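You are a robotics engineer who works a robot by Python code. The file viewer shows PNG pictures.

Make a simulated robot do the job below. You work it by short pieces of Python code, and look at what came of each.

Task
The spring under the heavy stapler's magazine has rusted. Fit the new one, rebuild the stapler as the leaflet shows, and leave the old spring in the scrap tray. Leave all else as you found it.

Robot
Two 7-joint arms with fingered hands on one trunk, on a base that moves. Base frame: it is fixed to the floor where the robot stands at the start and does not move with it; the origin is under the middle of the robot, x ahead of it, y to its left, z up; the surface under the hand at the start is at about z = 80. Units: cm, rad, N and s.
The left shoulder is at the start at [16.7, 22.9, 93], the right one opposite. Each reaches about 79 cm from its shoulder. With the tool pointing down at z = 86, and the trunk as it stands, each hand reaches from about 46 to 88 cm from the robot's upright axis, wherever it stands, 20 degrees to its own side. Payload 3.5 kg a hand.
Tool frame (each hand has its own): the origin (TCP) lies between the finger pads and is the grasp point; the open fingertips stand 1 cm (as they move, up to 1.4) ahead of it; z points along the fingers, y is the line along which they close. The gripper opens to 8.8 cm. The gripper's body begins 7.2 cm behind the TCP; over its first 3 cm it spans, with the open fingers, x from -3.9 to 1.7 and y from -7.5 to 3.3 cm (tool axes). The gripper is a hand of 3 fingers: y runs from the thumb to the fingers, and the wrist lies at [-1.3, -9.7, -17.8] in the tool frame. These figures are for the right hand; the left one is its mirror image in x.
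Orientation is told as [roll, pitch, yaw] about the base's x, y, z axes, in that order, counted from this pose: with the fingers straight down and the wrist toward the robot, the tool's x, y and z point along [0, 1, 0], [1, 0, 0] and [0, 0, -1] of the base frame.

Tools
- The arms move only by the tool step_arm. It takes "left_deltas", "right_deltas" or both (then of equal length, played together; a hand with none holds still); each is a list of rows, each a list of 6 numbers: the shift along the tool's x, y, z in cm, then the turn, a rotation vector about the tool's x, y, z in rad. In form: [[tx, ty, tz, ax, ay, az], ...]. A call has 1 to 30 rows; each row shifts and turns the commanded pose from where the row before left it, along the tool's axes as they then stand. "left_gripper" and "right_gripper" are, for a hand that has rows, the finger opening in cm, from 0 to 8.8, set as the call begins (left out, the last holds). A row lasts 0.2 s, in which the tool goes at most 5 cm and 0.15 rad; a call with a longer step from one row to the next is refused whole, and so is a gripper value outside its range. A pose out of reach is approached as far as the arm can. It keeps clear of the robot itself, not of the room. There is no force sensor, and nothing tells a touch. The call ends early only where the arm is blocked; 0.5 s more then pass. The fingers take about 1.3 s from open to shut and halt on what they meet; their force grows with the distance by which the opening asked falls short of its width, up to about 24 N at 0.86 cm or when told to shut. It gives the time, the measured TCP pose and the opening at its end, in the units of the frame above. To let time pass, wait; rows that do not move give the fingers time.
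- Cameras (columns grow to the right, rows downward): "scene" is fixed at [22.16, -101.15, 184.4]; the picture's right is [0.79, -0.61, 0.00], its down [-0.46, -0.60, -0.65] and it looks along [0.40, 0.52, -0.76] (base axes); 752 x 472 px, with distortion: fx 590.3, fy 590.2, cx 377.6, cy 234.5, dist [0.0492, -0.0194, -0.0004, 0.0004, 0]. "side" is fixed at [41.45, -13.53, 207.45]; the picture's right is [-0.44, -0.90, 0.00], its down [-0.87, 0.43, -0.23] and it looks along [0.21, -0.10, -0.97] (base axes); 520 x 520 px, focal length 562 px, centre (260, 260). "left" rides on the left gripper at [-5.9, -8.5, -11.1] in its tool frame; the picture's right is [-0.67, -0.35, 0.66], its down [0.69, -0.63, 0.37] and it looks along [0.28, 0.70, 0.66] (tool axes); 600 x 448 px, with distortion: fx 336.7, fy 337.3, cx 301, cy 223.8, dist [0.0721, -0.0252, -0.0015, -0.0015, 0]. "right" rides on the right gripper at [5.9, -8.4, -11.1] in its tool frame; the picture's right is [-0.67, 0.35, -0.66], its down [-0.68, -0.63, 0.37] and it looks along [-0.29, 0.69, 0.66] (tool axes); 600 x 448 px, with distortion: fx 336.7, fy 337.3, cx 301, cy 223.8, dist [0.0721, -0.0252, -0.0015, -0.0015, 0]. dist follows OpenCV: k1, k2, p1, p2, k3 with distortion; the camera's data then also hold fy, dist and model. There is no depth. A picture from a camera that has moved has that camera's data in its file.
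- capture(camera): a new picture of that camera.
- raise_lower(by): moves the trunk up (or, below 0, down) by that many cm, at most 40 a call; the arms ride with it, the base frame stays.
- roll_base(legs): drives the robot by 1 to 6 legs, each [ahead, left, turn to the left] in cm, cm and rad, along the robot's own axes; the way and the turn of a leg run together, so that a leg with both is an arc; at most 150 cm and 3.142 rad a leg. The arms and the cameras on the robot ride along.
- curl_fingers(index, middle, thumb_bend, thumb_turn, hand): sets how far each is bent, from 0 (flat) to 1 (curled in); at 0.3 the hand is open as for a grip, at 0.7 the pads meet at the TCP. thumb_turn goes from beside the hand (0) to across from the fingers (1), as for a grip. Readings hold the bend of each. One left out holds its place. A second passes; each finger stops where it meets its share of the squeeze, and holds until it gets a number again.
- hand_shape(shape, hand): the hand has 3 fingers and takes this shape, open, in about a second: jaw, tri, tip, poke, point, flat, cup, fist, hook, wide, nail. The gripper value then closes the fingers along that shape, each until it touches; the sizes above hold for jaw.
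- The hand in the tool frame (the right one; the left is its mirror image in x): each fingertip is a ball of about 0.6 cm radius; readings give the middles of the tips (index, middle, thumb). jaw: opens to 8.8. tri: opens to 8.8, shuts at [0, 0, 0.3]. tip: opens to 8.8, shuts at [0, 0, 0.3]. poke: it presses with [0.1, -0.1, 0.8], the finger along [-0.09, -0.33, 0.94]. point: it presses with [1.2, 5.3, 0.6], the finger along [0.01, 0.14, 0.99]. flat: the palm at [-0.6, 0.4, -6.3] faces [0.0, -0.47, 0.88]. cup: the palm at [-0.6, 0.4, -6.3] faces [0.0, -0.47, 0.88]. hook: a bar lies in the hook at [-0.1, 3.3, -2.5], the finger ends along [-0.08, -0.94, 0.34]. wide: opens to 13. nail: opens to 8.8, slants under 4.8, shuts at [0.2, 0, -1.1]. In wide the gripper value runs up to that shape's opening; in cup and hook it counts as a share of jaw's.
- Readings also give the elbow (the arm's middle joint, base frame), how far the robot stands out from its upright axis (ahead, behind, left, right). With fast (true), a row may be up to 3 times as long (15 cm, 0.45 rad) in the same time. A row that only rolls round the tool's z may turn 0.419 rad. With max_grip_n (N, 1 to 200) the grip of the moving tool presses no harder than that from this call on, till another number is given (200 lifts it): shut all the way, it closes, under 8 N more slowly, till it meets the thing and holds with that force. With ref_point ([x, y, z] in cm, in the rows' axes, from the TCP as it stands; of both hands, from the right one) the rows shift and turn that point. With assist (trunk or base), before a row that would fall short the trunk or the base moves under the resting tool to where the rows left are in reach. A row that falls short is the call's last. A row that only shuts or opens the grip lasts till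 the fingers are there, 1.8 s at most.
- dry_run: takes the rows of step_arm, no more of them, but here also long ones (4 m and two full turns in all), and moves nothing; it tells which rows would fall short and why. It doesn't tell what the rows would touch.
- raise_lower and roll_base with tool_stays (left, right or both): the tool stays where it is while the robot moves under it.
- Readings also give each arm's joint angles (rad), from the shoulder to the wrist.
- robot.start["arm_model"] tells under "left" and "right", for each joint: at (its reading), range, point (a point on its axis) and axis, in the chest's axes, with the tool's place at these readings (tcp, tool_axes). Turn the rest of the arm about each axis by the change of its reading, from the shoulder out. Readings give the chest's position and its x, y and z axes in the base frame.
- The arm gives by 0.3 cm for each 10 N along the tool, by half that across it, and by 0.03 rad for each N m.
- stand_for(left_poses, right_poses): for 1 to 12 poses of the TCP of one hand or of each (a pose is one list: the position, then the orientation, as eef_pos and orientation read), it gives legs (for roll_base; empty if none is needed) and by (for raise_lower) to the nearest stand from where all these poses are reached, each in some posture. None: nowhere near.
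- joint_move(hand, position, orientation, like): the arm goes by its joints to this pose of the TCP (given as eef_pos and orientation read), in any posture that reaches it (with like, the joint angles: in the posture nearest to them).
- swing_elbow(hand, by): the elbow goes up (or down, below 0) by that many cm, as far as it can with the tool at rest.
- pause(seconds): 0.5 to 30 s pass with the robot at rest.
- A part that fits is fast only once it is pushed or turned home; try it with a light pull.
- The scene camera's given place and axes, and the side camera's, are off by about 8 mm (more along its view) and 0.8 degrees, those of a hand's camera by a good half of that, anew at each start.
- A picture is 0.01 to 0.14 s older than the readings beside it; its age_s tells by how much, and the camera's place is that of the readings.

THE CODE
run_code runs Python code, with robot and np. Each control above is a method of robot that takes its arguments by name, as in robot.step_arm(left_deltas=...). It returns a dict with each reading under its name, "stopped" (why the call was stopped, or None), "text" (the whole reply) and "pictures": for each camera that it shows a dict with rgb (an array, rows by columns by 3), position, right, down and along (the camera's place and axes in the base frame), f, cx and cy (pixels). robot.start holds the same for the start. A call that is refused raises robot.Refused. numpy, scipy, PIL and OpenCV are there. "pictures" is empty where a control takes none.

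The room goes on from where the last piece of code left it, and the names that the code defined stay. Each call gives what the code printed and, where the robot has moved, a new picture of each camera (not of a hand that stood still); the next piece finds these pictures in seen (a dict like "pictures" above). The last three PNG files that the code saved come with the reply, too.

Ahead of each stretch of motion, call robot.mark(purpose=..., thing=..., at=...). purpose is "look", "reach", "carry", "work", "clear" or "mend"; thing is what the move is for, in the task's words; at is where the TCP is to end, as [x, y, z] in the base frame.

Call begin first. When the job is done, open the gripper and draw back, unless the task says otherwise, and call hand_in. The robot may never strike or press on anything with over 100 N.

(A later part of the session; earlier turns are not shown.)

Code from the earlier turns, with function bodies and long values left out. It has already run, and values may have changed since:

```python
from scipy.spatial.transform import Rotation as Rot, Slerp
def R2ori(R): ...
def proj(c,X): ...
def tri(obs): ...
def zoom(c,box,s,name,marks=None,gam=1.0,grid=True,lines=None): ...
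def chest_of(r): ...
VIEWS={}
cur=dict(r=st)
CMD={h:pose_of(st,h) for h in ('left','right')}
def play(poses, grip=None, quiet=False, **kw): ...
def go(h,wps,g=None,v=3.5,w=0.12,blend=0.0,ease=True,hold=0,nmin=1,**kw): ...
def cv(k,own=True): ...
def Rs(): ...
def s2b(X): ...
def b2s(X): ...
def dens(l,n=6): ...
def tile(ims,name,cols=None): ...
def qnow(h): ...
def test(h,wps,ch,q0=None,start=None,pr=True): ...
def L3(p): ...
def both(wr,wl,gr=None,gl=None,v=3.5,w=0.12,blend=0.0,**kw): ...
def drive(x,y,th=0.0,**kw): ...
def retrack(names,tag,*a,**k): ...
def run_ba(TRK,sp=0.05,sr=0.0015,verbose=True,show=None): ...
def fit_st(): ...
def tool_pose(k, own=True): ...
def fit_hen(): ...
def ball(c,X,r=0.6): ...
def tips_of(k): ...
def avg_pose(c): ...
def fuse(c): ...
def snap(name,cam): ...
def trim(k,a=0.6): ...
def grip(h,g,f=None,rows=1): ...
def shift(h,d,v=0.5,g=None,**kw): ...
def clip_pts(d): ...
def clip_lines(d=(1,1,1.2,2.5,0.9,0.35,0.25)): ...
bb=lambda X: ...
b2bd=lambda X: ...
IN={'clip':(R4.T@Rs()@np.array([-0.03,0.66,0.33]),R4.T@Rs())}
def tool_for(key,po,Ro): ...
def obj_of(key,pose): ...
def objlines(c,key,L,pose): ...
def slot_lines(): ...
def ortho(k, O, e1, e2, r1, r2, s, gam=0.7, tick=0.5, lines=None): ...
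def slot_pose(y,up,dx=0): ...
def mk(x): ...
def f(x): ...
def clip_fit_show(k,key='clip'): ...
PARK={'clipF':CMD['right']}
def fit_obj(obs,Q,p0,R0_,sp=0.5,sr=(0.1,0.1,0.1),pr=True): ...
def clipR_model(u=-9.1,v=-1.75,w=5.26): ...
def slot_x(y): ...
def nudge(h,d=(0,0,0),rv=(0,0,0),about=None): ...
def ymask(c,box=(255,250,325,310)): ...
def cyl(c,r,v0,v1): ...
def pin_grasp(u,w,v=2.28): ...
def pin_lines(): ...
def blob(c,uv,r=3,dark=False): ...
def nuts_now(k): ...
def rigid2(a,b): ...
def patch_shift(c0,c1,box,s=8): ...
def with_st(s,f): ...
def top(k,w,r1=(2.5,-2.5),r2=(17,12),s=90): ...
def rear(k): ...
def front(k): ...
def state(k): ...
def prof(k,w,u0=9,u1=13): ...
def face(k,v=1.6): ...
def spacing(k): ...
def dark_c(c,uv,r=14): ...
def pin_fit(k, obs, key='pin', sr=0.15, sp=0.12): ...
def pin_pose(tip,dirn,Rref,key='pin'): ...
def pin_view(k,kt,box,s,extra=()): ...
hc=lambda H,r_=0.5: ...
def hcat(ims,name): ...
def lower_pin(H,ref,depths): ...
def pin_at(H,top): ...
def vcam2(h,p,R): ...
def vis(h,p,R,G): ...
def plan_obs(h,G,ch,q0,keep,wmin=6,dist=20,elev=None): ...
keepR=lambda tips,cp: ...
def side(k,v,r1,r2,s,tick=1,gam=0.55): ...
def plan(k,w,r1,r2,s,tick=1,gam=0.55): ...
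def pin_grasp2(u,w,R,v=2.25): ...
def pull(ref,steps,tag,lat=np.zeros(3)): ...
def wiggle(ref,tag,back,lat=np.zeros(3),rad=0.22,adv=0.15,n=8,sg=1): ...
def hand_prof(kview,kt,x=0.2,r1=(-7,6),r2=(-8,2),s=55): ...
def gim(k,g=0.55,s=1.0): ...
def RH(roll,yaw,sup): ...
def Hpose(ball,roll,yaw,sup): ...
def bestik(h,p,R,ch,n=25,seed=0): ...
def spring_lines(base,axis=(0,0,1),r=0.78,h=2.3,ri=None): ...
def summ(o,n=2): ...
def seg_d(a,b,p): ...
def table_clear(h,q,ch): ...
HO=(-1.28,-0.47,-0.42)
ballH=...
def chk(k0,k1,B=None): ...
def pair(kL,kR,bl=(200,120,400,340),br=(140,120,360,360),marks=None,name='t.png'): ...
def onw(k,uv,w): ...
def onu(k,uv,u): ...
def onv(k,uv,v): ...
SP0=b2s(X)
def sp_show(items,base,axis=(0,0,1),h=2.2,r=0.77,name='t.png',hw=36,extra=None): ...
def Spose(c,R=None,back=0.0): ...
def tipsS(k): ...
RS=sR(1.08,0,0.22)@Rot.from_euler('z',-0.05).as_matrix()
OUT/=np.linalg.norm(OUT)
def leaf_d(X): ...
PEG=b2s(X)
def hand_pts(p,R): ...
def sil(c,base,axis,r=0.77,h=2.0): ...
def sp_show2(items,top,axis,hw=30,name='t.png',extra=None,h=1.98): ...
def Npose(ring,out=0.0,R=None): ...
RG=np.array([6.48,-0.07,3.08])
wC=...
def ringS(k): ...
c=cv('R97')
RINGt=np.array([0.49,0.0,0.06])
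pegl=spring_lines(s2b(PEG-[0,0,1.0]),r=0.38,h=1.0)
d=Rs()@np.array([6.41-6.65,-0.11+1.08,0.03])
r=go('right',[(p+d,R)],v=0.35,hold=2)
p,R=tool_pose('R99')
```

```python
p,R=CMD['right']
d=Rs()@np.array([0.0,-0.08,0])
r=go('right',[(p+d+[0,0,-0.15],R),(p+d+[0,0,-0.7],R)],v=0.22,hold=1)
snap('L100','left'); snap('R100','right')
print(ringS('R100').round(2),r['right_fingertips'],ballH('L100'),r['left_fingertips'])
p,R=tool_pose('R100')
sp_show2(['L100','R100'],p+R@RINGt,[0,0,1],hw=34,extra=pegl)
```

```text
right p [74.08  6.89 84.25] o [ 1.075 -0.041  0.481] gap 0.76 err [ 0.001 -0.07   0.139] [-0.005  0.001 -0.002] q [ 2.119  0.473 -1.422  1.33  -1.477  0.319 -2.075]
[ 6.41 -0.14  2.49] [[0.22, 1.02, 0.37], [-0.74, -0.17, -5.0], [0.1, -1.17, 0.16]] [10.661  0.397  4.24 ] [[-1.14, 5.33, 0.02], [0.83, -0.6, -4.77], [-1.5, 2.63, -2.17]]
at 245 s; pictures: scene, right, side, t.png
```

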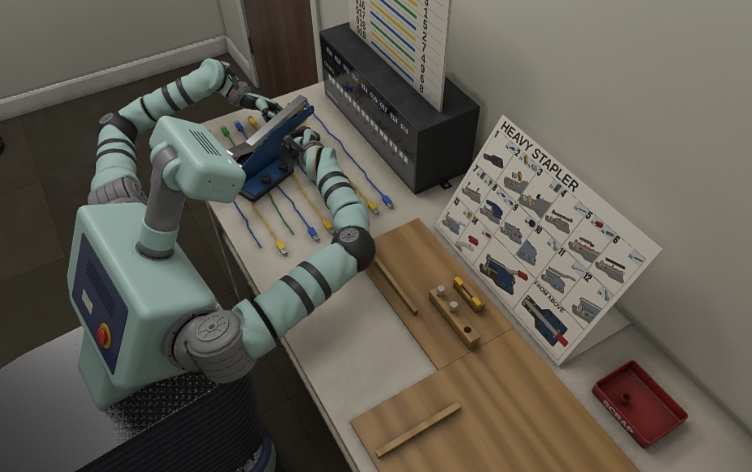

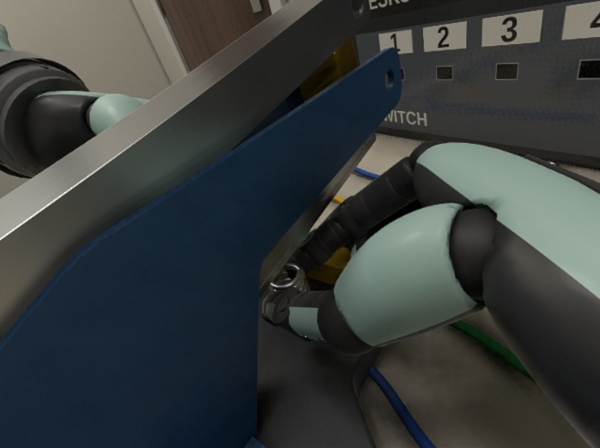

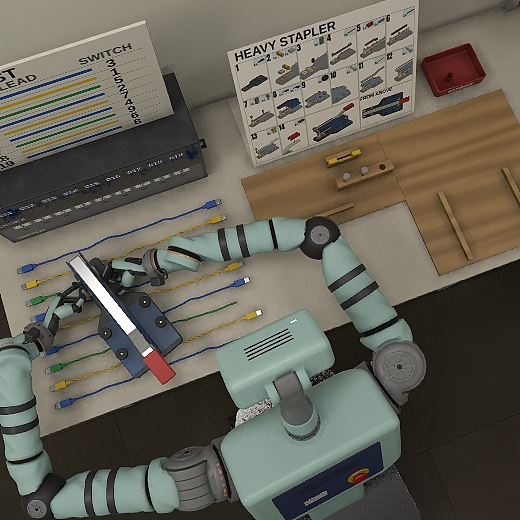

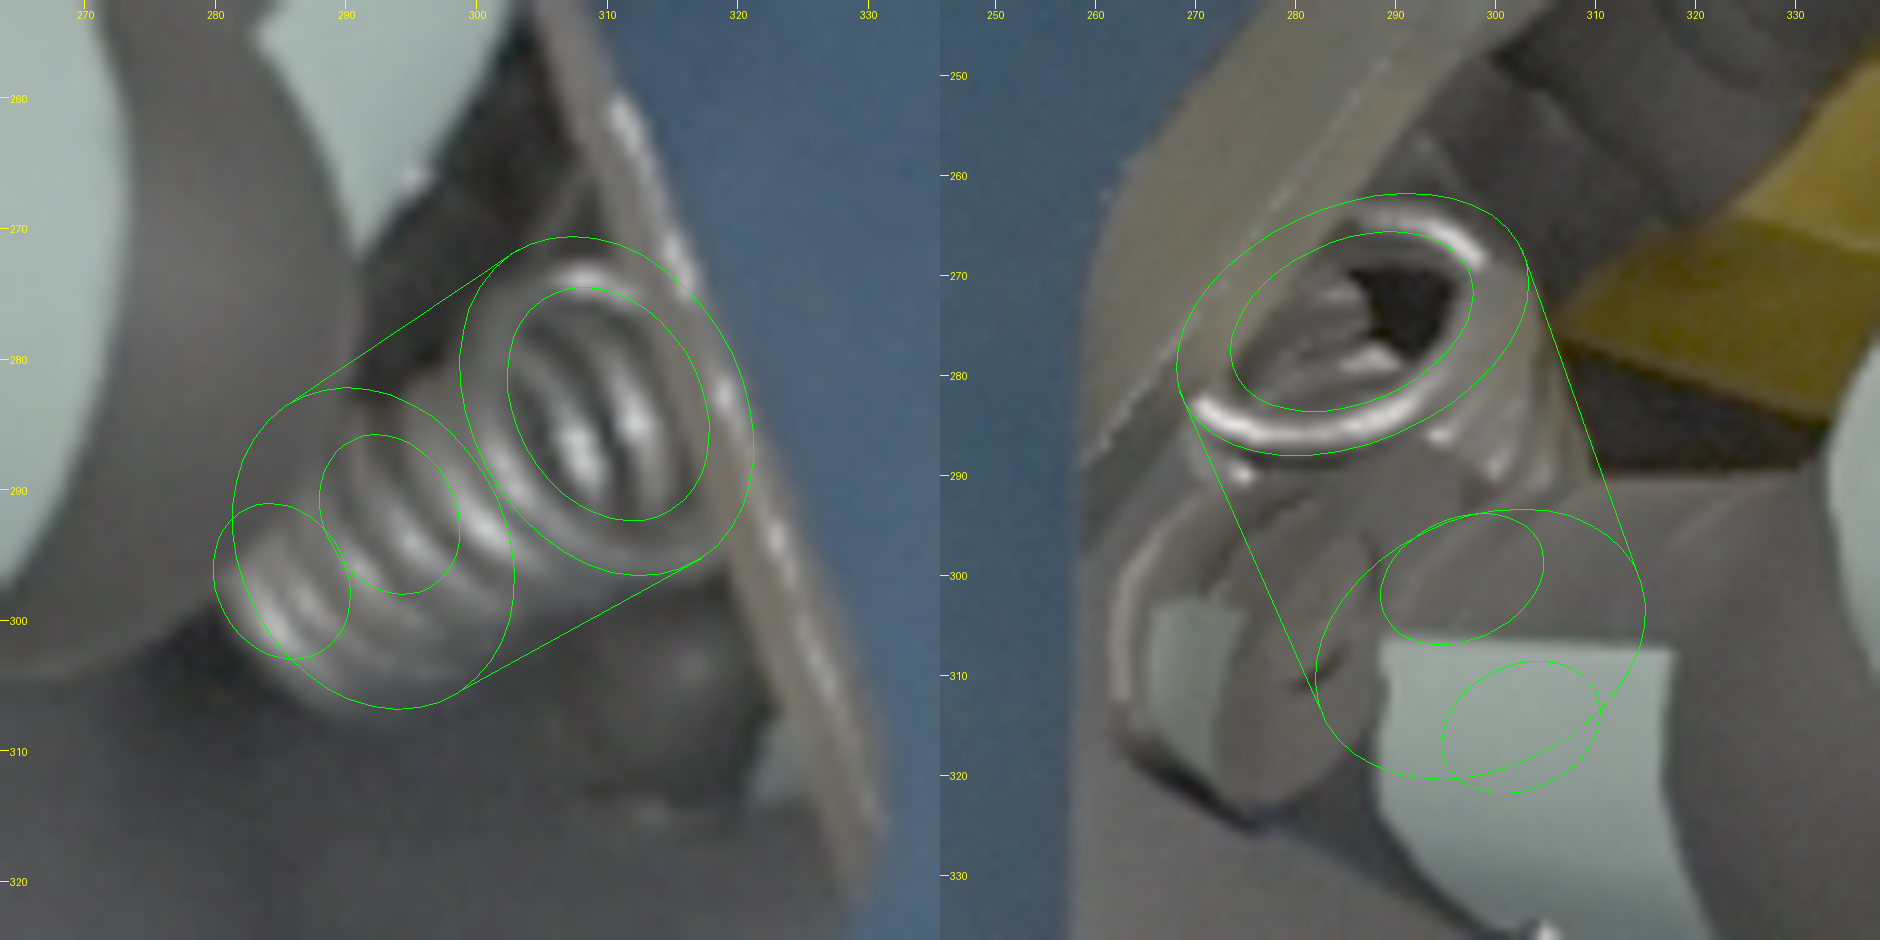

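```python
p,R=CMD['right']
d=Rs()@np.array([0.02,0.03,0])
r=go('right',[(p+d+[0,0,-0.66],R)],v=0.22,hold=1)
snap('L101','left'); snap('R101','right')
print(ringS('R101').round(2),r['right_fingertips'],ballH('L101'),r['left_fingertips'])
X,e=tri([(cv('L101'),np.array((303.5,286.5))),(cv('R101'),np.array((285.5,275.5)))]); 
sp_show2(['L101','R101'],s2b(SP0),[0,0,1],hw=34)
```

```text
right p [73.96  7.04 83.51] o [ 1.078 -0.042  0.481] gap 0.76 err [-0.131  0.046  0.059] [-0.002  0.001 -0.002] q [ 2.108  0.466 -1.428  1.325 -1.482  0.309 -2.073]
[ 6.4  -0.01  1.77] [[0.02, 1.04, 0.28], [-0.74, -0.17, -5.0], [0.19, -1.15, 0.31]] [10.676  0.424  4.242] [[-1.14, 5.33, 0.02], [0.83, -0.6, -4.77], [-1.5, 2.63, -2.17]]
at 246 s; pictures: scene, right, left, side, t.png
```

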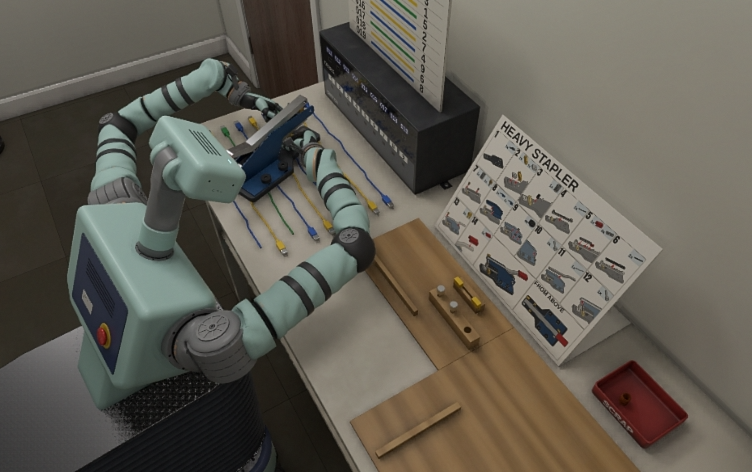

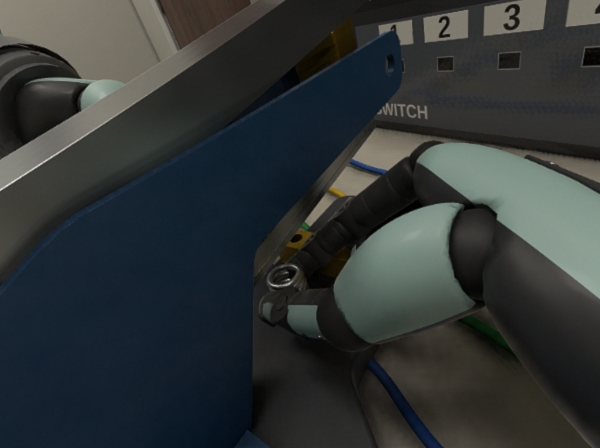

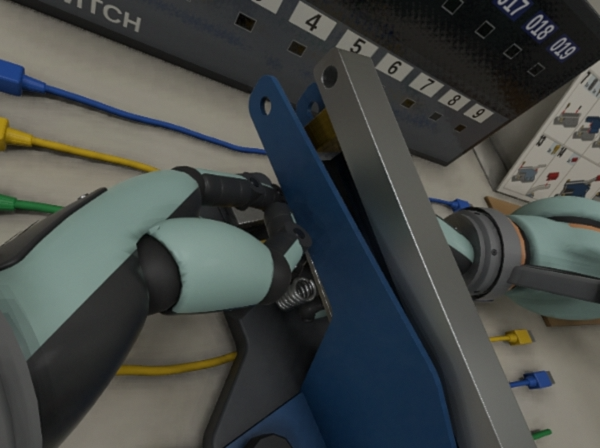

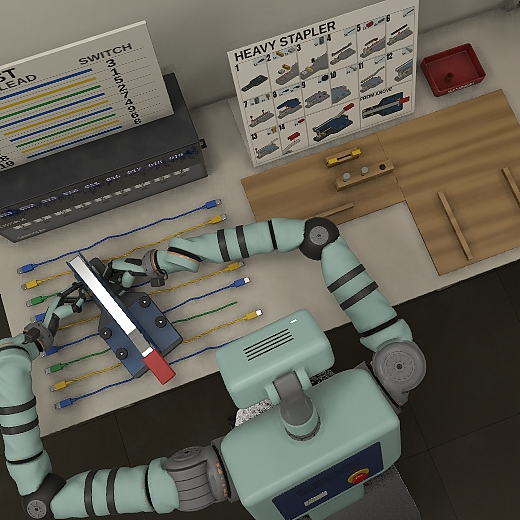

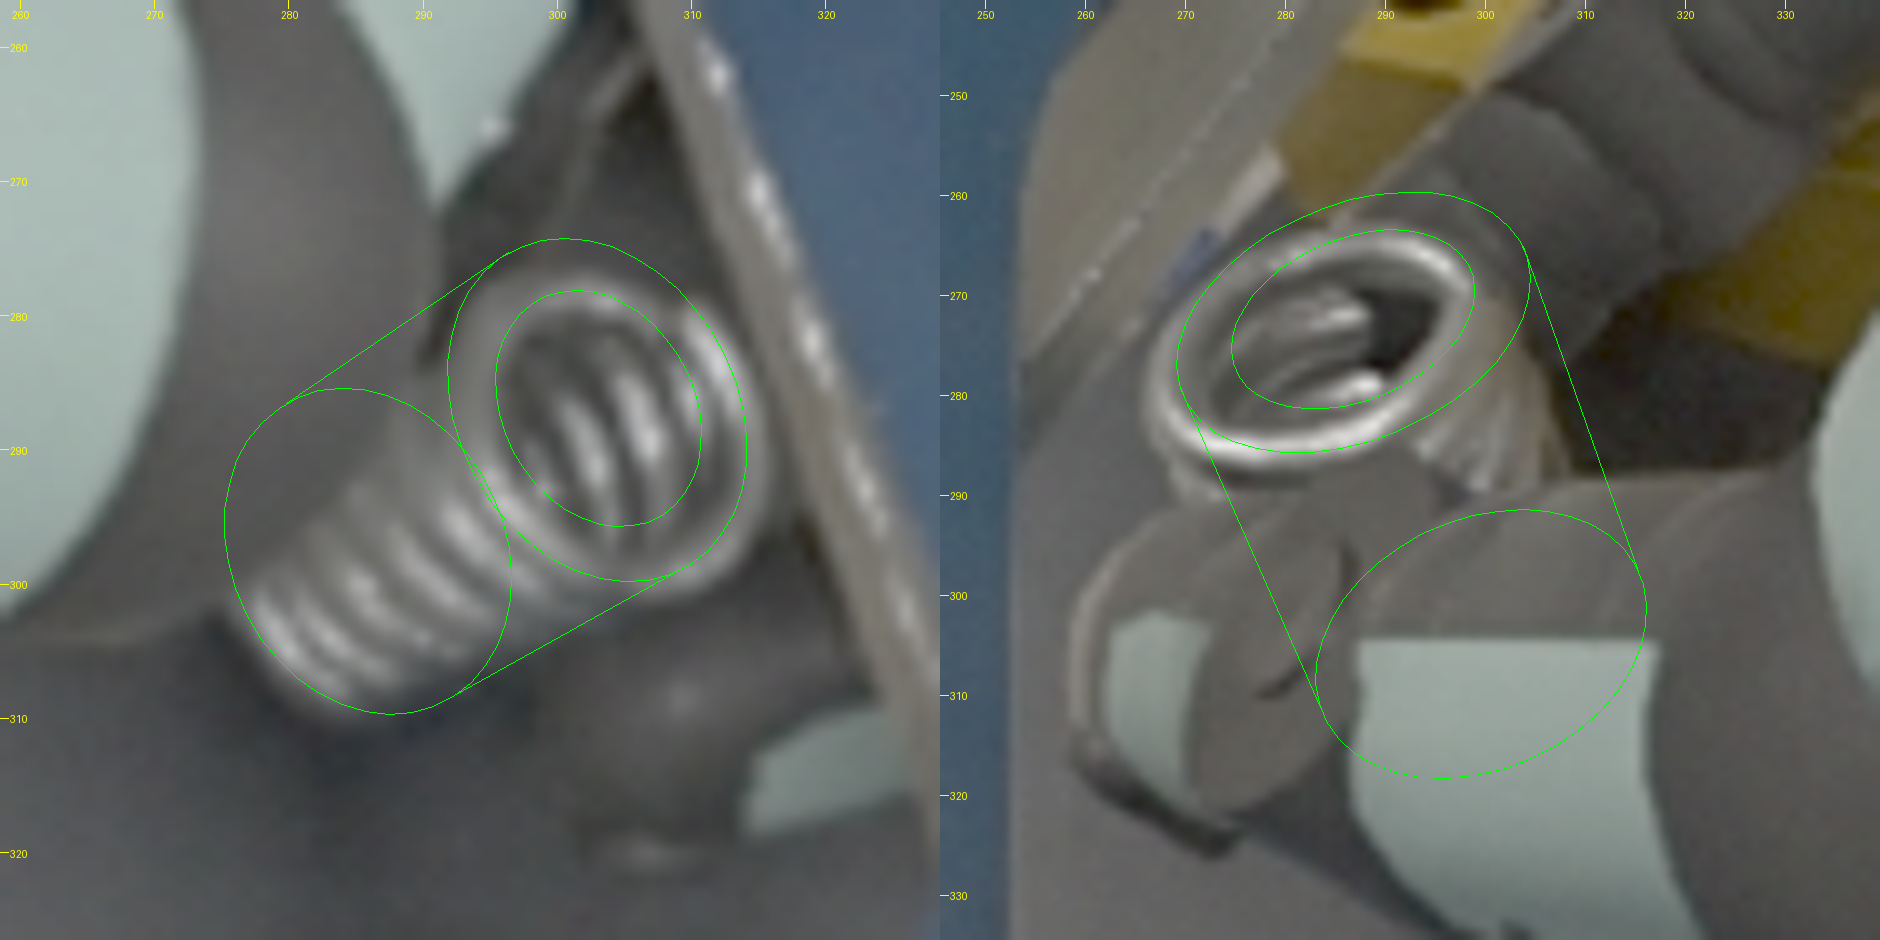

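```python
p,R=CMD['right']
pBack=p-RS[:,2]*7+[0,0,0.3]
robot.mark(purpose='clear',thing='the new spring',at=L3(pBack))
r=play({'right':[(p+[0,0,0.03],R)]*3},{'right':2.3})
r=go('right',[(p-RS[:,2]*2+[0,0,0.1],R),(pBack,R)],v=1.3,blend=0.5)
snap('L102','left'); snap('R102','right')
sp_show2(['L102','R102'],s2b(SP0),[0,0,1],hw=44)
```

```text
right p [73.93  7.03 83.48] o [ 1.074 -0.042  0.48 ] gap 2.32 err [-0.161  0.036 -0.001] [-0.006 -0.001 -0.003] q [ 2.108  0.466 -1.429  1.326 -1.484  0.309 -2.07 ]
right p [76.8   1.46 86.93] o [ 1.077 -0.04   0.482] gap 2.33 err [-0.028 -0.001 -0.12 ] [-0.004  0.002 -0.001] q [ 2.059  0.604 -1.286  1.363 -1.361  0.48  -2.339]
at 250 s; pictures: scene, right, side, t.png
```

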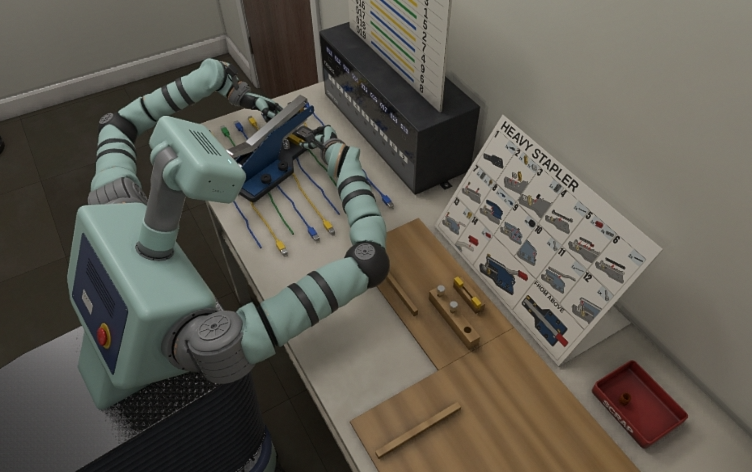

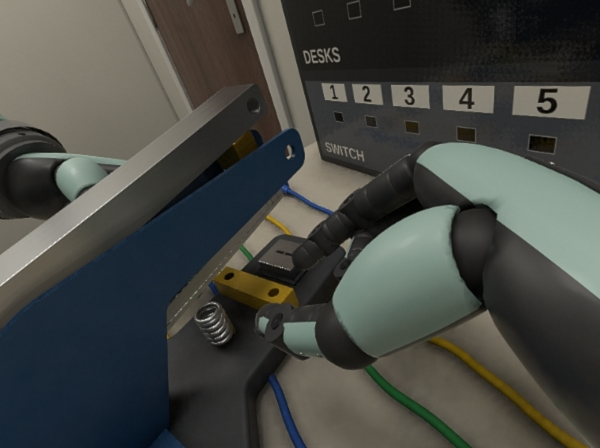

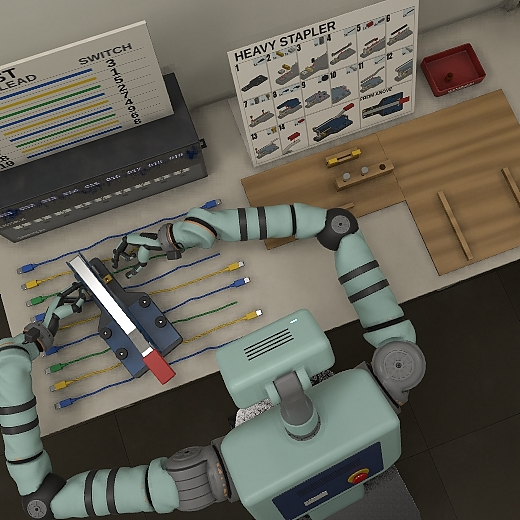

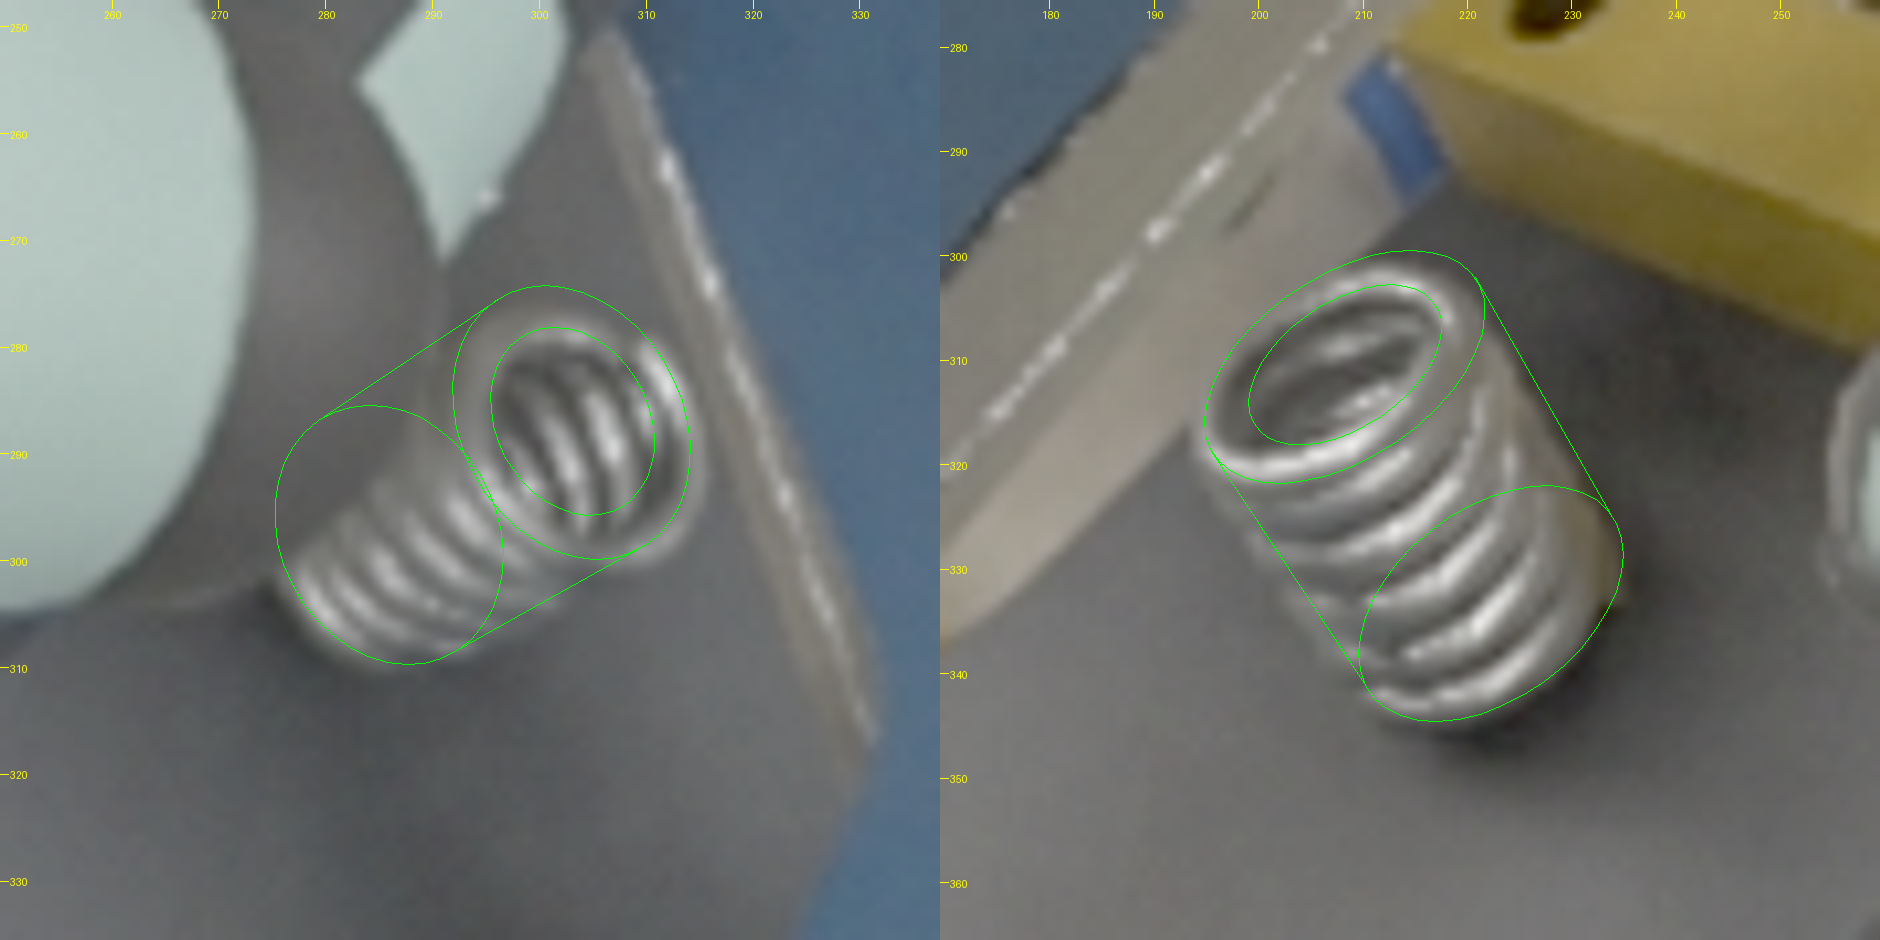

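```python
robot.mark(purpose='work',thing="the stapler's magazine, down onto the new spring",at=L3(Hpose((10.98,0.45,1.13),*HO)[0]))
r=go('left',[Hpose((10.88,0.52,3.5),*HO),Hpose((10.93,0.5,2.95),*HO)],v=0.35,blend=0.3,hold=1)
snap('L103','left'); snap('R103','right')
print(ballH('L103'),r['left_fingertips'],r['left_elbow'])
pair('L103','R103',bl=(200,20,440,360),br=(100,80,360,380),marks=ballH('L103'))
hcat([side('L103',1.1,(1,16),(-1,12),62),side('R103',-1.1,(1,16),(-1,12),62)],'t2.png')
```

```text
left p [72.89  9.67 85.99] o [-1.254  0.402 -0.107] gap 8.05 err [ 0.002 -0.035 -0.017] [ 0.     0.001 -0.004] q [ 0.747  1.449  0.061  1.703  2.615 -1.309  1.22 ]
[10.893  0.522  2.838] [[-1.14, 5.22, 0.0], [0.83, -0.6, -4.77], [-1.5, 2.63, -2.17]] [39.99, 33.59, 85.79]
at 252 s; pictures: scene, left, side, t.png, t2.png
```

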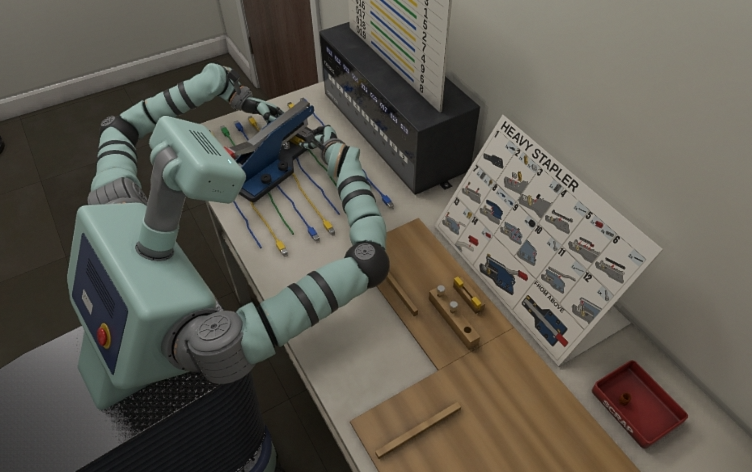

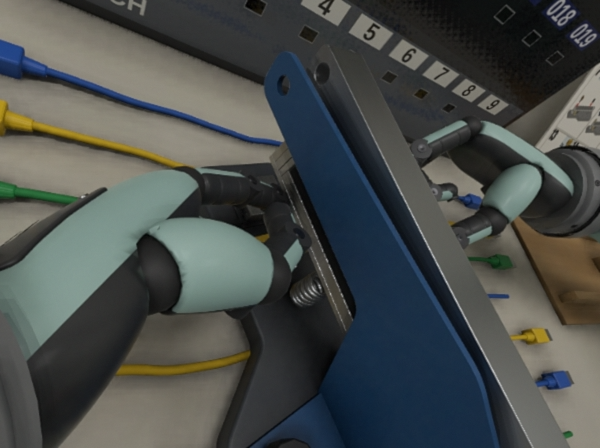

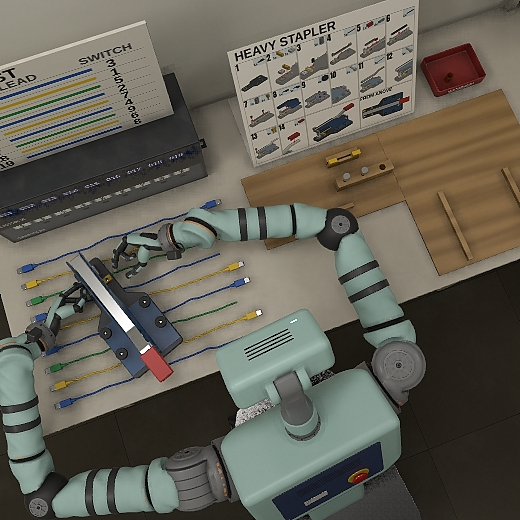

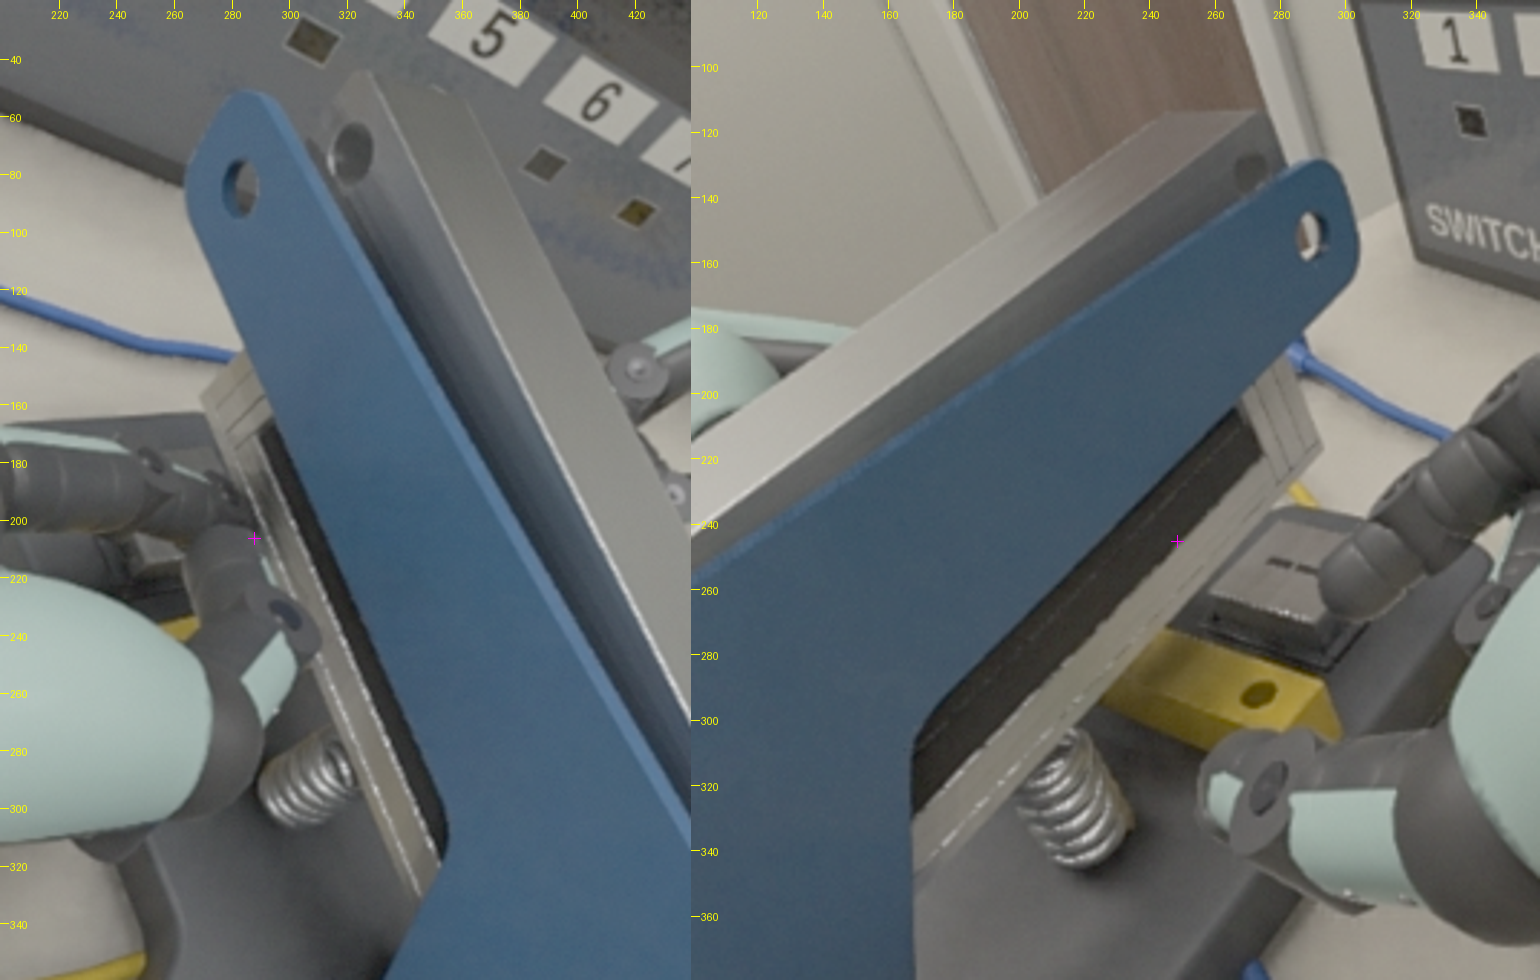

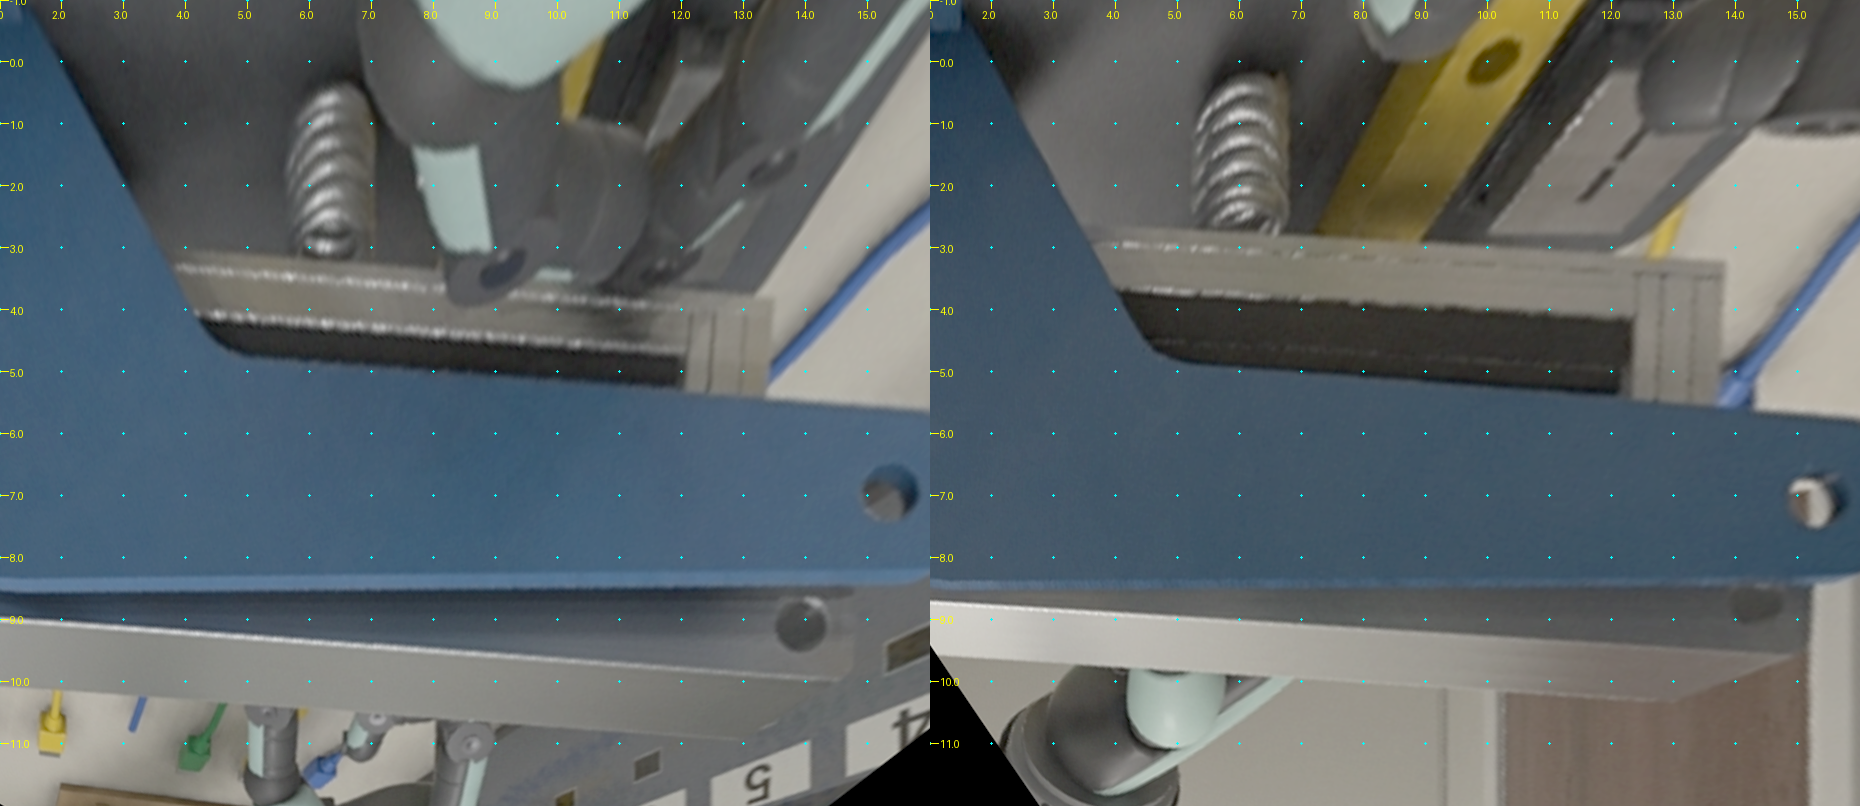

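```python
r=go('left',[Hpose((10.97,0.5,2.2),*HO),Hpose((10.98,0.48,1.7),*HO)],v=0.25,blend=0.2,hold=1)
snap('L104','left'); snap('R104','right')
print(ballH('L104'),r['left_fingertips'])
r=go('left',[Hpose((10.98,0.5,1.12),*HO)],v=0.25,hold=1)
snap('L105','left'); snap('R105','right')
print(ballH('L105'),r['left_fingertips'])
tile([side(k,v,(1,16),(-1,10),55) for k,v in [('L104',1.1),('R104',-1.1),('L105',1.1),('R105',-1.1),('L81',1.1),('R81',-1.1)]],'t2.png',2)
```

```text
left p [72.89  9.61 84.66] o [-1.254  0.4   -0.106] gap 0.0 err [-0.051 -0.088 -0.097] [-0.    -0.001 -0.003] q [ 0.728  1.428  0.059  1.709  2.592 -1.292  1.199]
[10.828  0.38   1.529] [[-1.13, 5.25, 0.03], [0.83, -0.6, -4.77], [-1.5, 2.63, -2.17]]
left p [72.97  9.76 84.17] o [-1.253  0.397 -0.11 ] gap 0.0 err [ 0.034  0.043 -0.007] [ 0.001 -0.004 -0.007] q [ 0.717  1.415  0.061  1.707  2.585 -1.29   1.185]
[10.87   0.45   1.024] [[-1.1, 5.2, 0.03], [0.83, -0.6, -4.77], [-1.5, 2.63, -2.17]]
at 254 s; pictures: scene, left, side, t2.png
```

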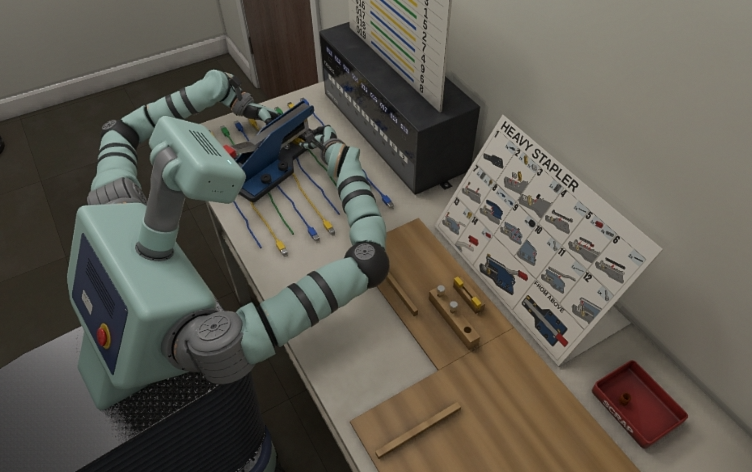

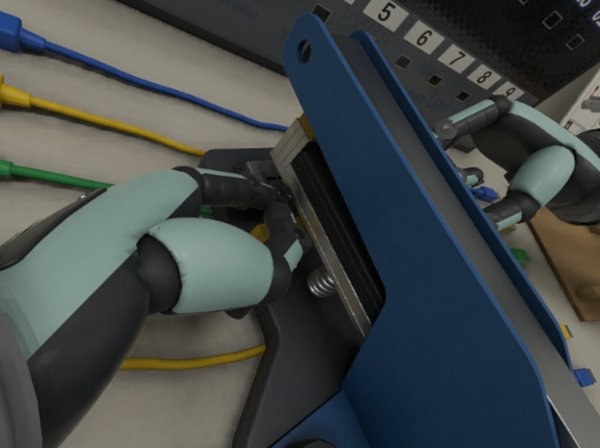

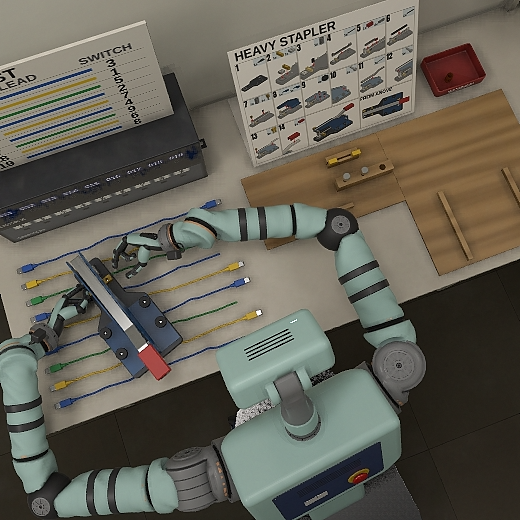

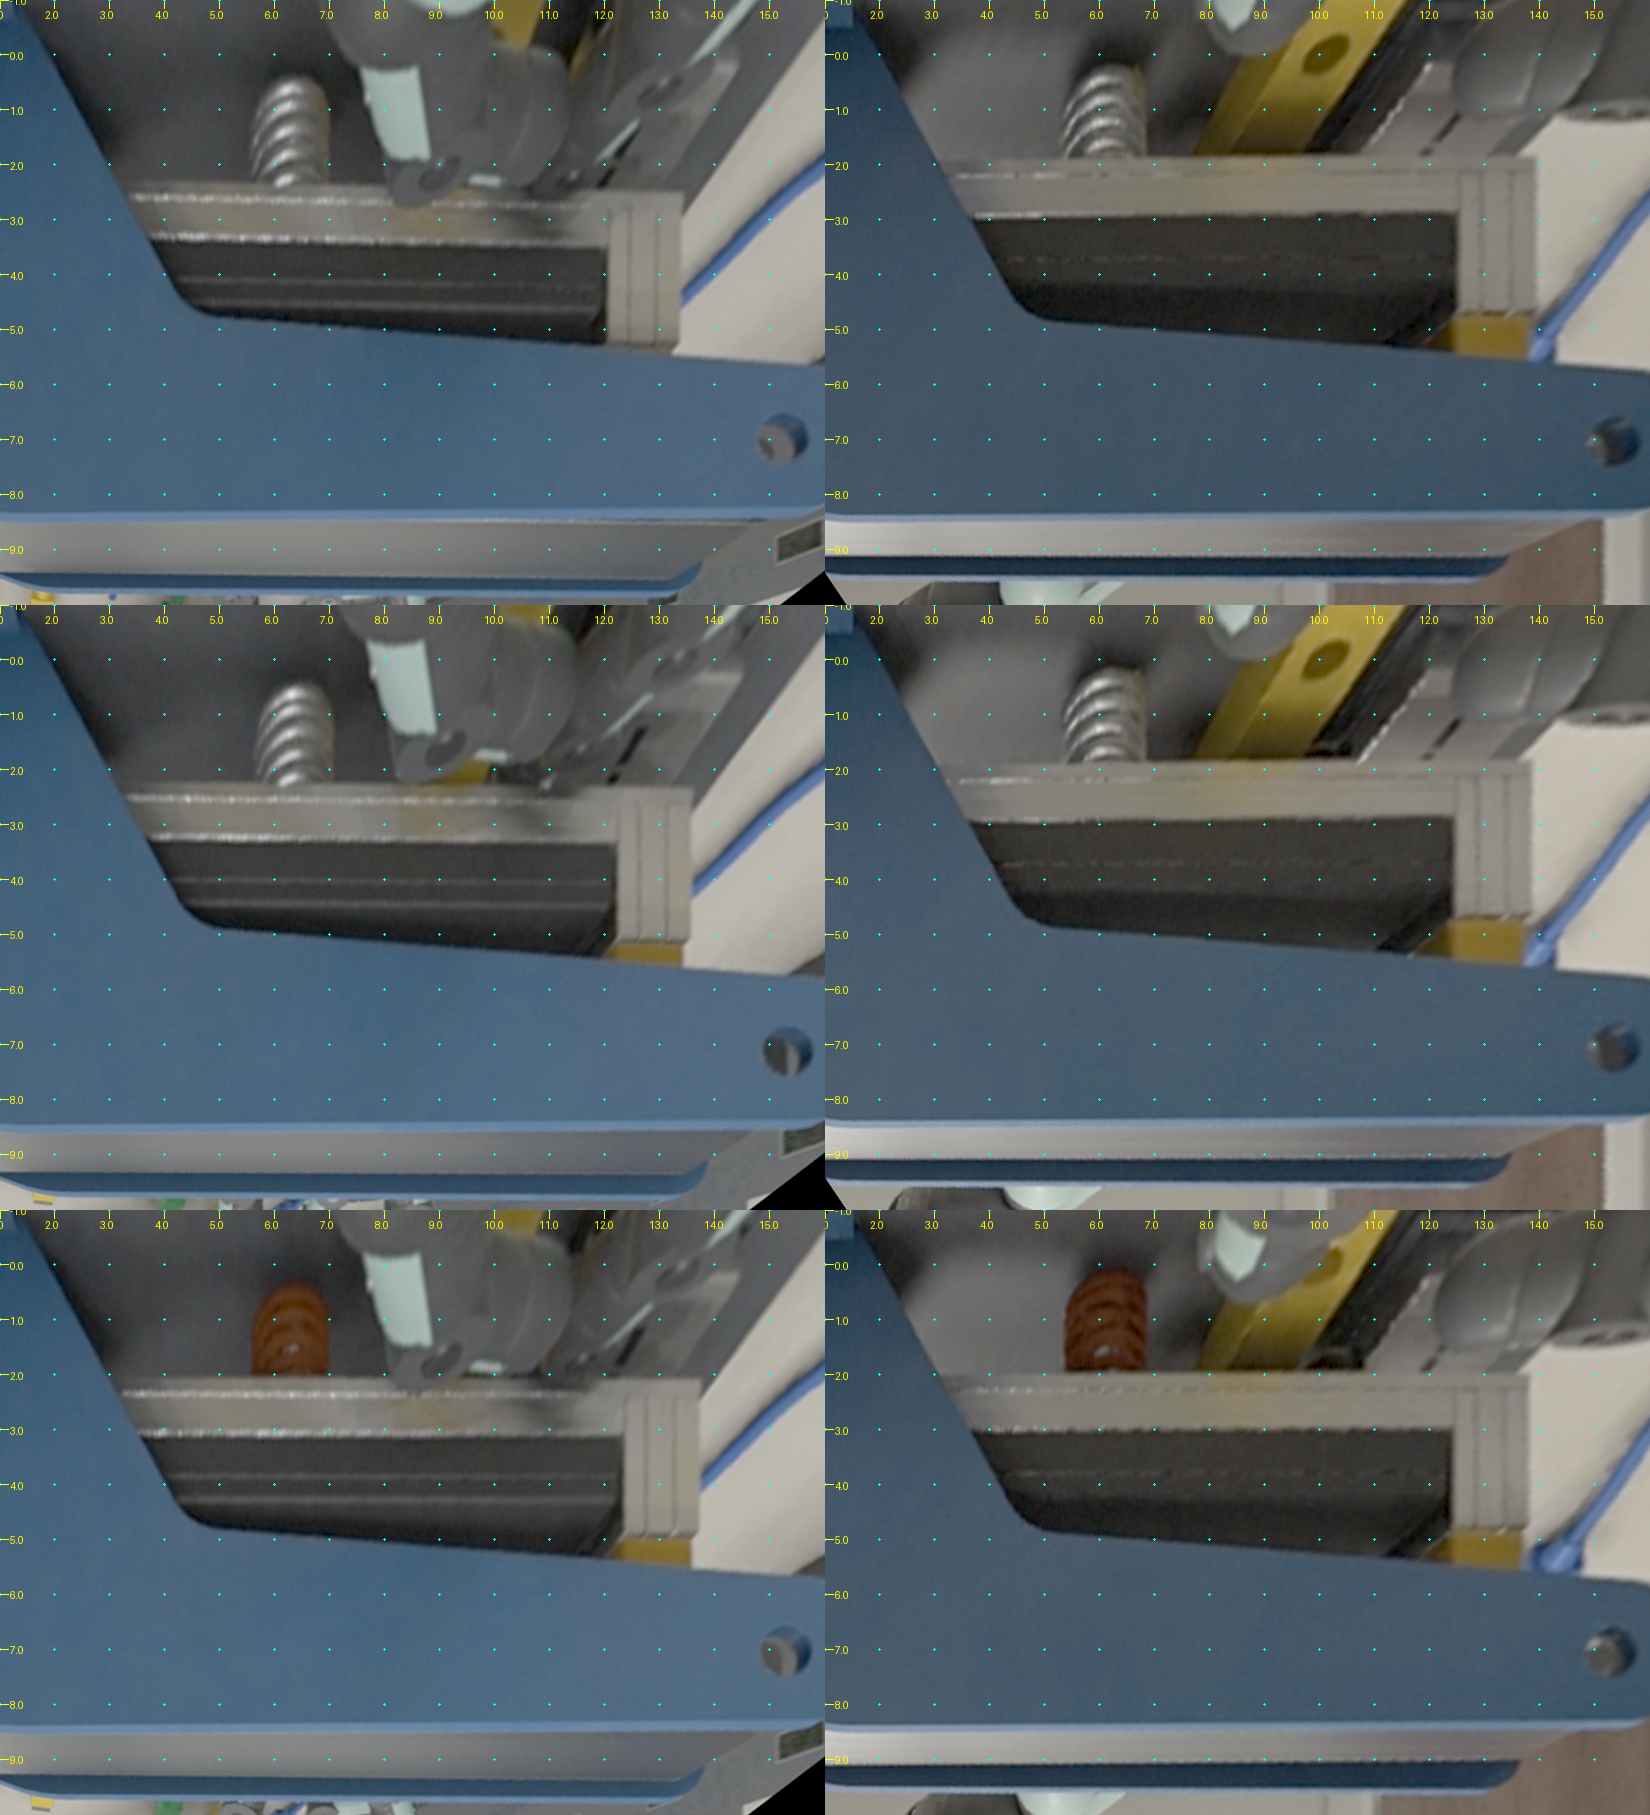

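```python
hcat([zoom(cv('L105'),(270,0,380,90),8.8,None,gam=0.5),zoom(cv('R105'),(240,110,320,180),11.5,None,gam=0.5)],'t.png')
snap('D105','side')
hcat([zoom(cv('D78'),(50,240,190,400),6.5,None,gam=0.7),zoom(cv('D105'),(50,240,190,400),6.5,None,gam=0.7)],'t2.png')
print(nuts_now('D105')-nuts_now('D78'))
print('grip shift',patch_shift(VIEWS['D78'],VIEWS['D105'],(135,340,172,384)),'nose',patch_shift(VIEWS['D78'],VIEWS['D105'],(68,250,84,264)))
print({k:(v[0].round(2),R2ori(v[1]).round(3)) for k,v in PARK.items()}); print({k:[np.round(x,2) for x in v] for k,v in IN.items()})
```

```text
[[-0.001 -0.     0.   ]
 [-0.001 -0.001  0.   ]
 [ 0.     0.     0.   ]
 [ 0.001  0.002  0.   ]]
grip shift [ 0.86 -0.17  0.88] nose [0.05 0.01 0.93]
{'clipF': (array([ 78.9 , -58.51,  83.49]), array([ 0.396,  0.001, -1.663])), 'clipR': (array([ 79.22, -52.82,  83.74]), array([ 0.401,  0.001, -1.696])), 'pinF': (array([ 73.28, -57.73,  86.15]), array([ 0.751, -0.033, -1.2  ])), 'pinR': (array([ 73.96, -52.98,  86.17]), array([ 0.734, -0.062, -1.195]))}
{'clip': [array([ 0.68, -0.04, -0.05]), array([[-0.  ,  0.92,  0.39],
       [ 1.  ,  0.01, -0.  ],
       [-0.  ,  0.39, -0.92]])], 'clip_t': [array([ 0.31,  0.1 , -0.48]), array([[-0.02,  0.98, -0.17],
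       [ 1.  ,  0.01, -0.03],
       [-0.03, -0.17, -0.98]])], 'clipF0': [array([ 0.81, -0.03, -0.04]), array([[-0.  ,  0.92,  0.39],
       [ 1.  ,  0.01, -0.  ],
       [-0.  ,  0.39, -0.92]])], 'pin': [array([-0.47, -0.02,  0.75]), array([[-0.29, -0.69, -0.66],
       [ 0.94, -0.35, -0.06],
       [-0.19, -0.64,  0.74]])]}
at 254 s; pictures: t.png, t2.png
```

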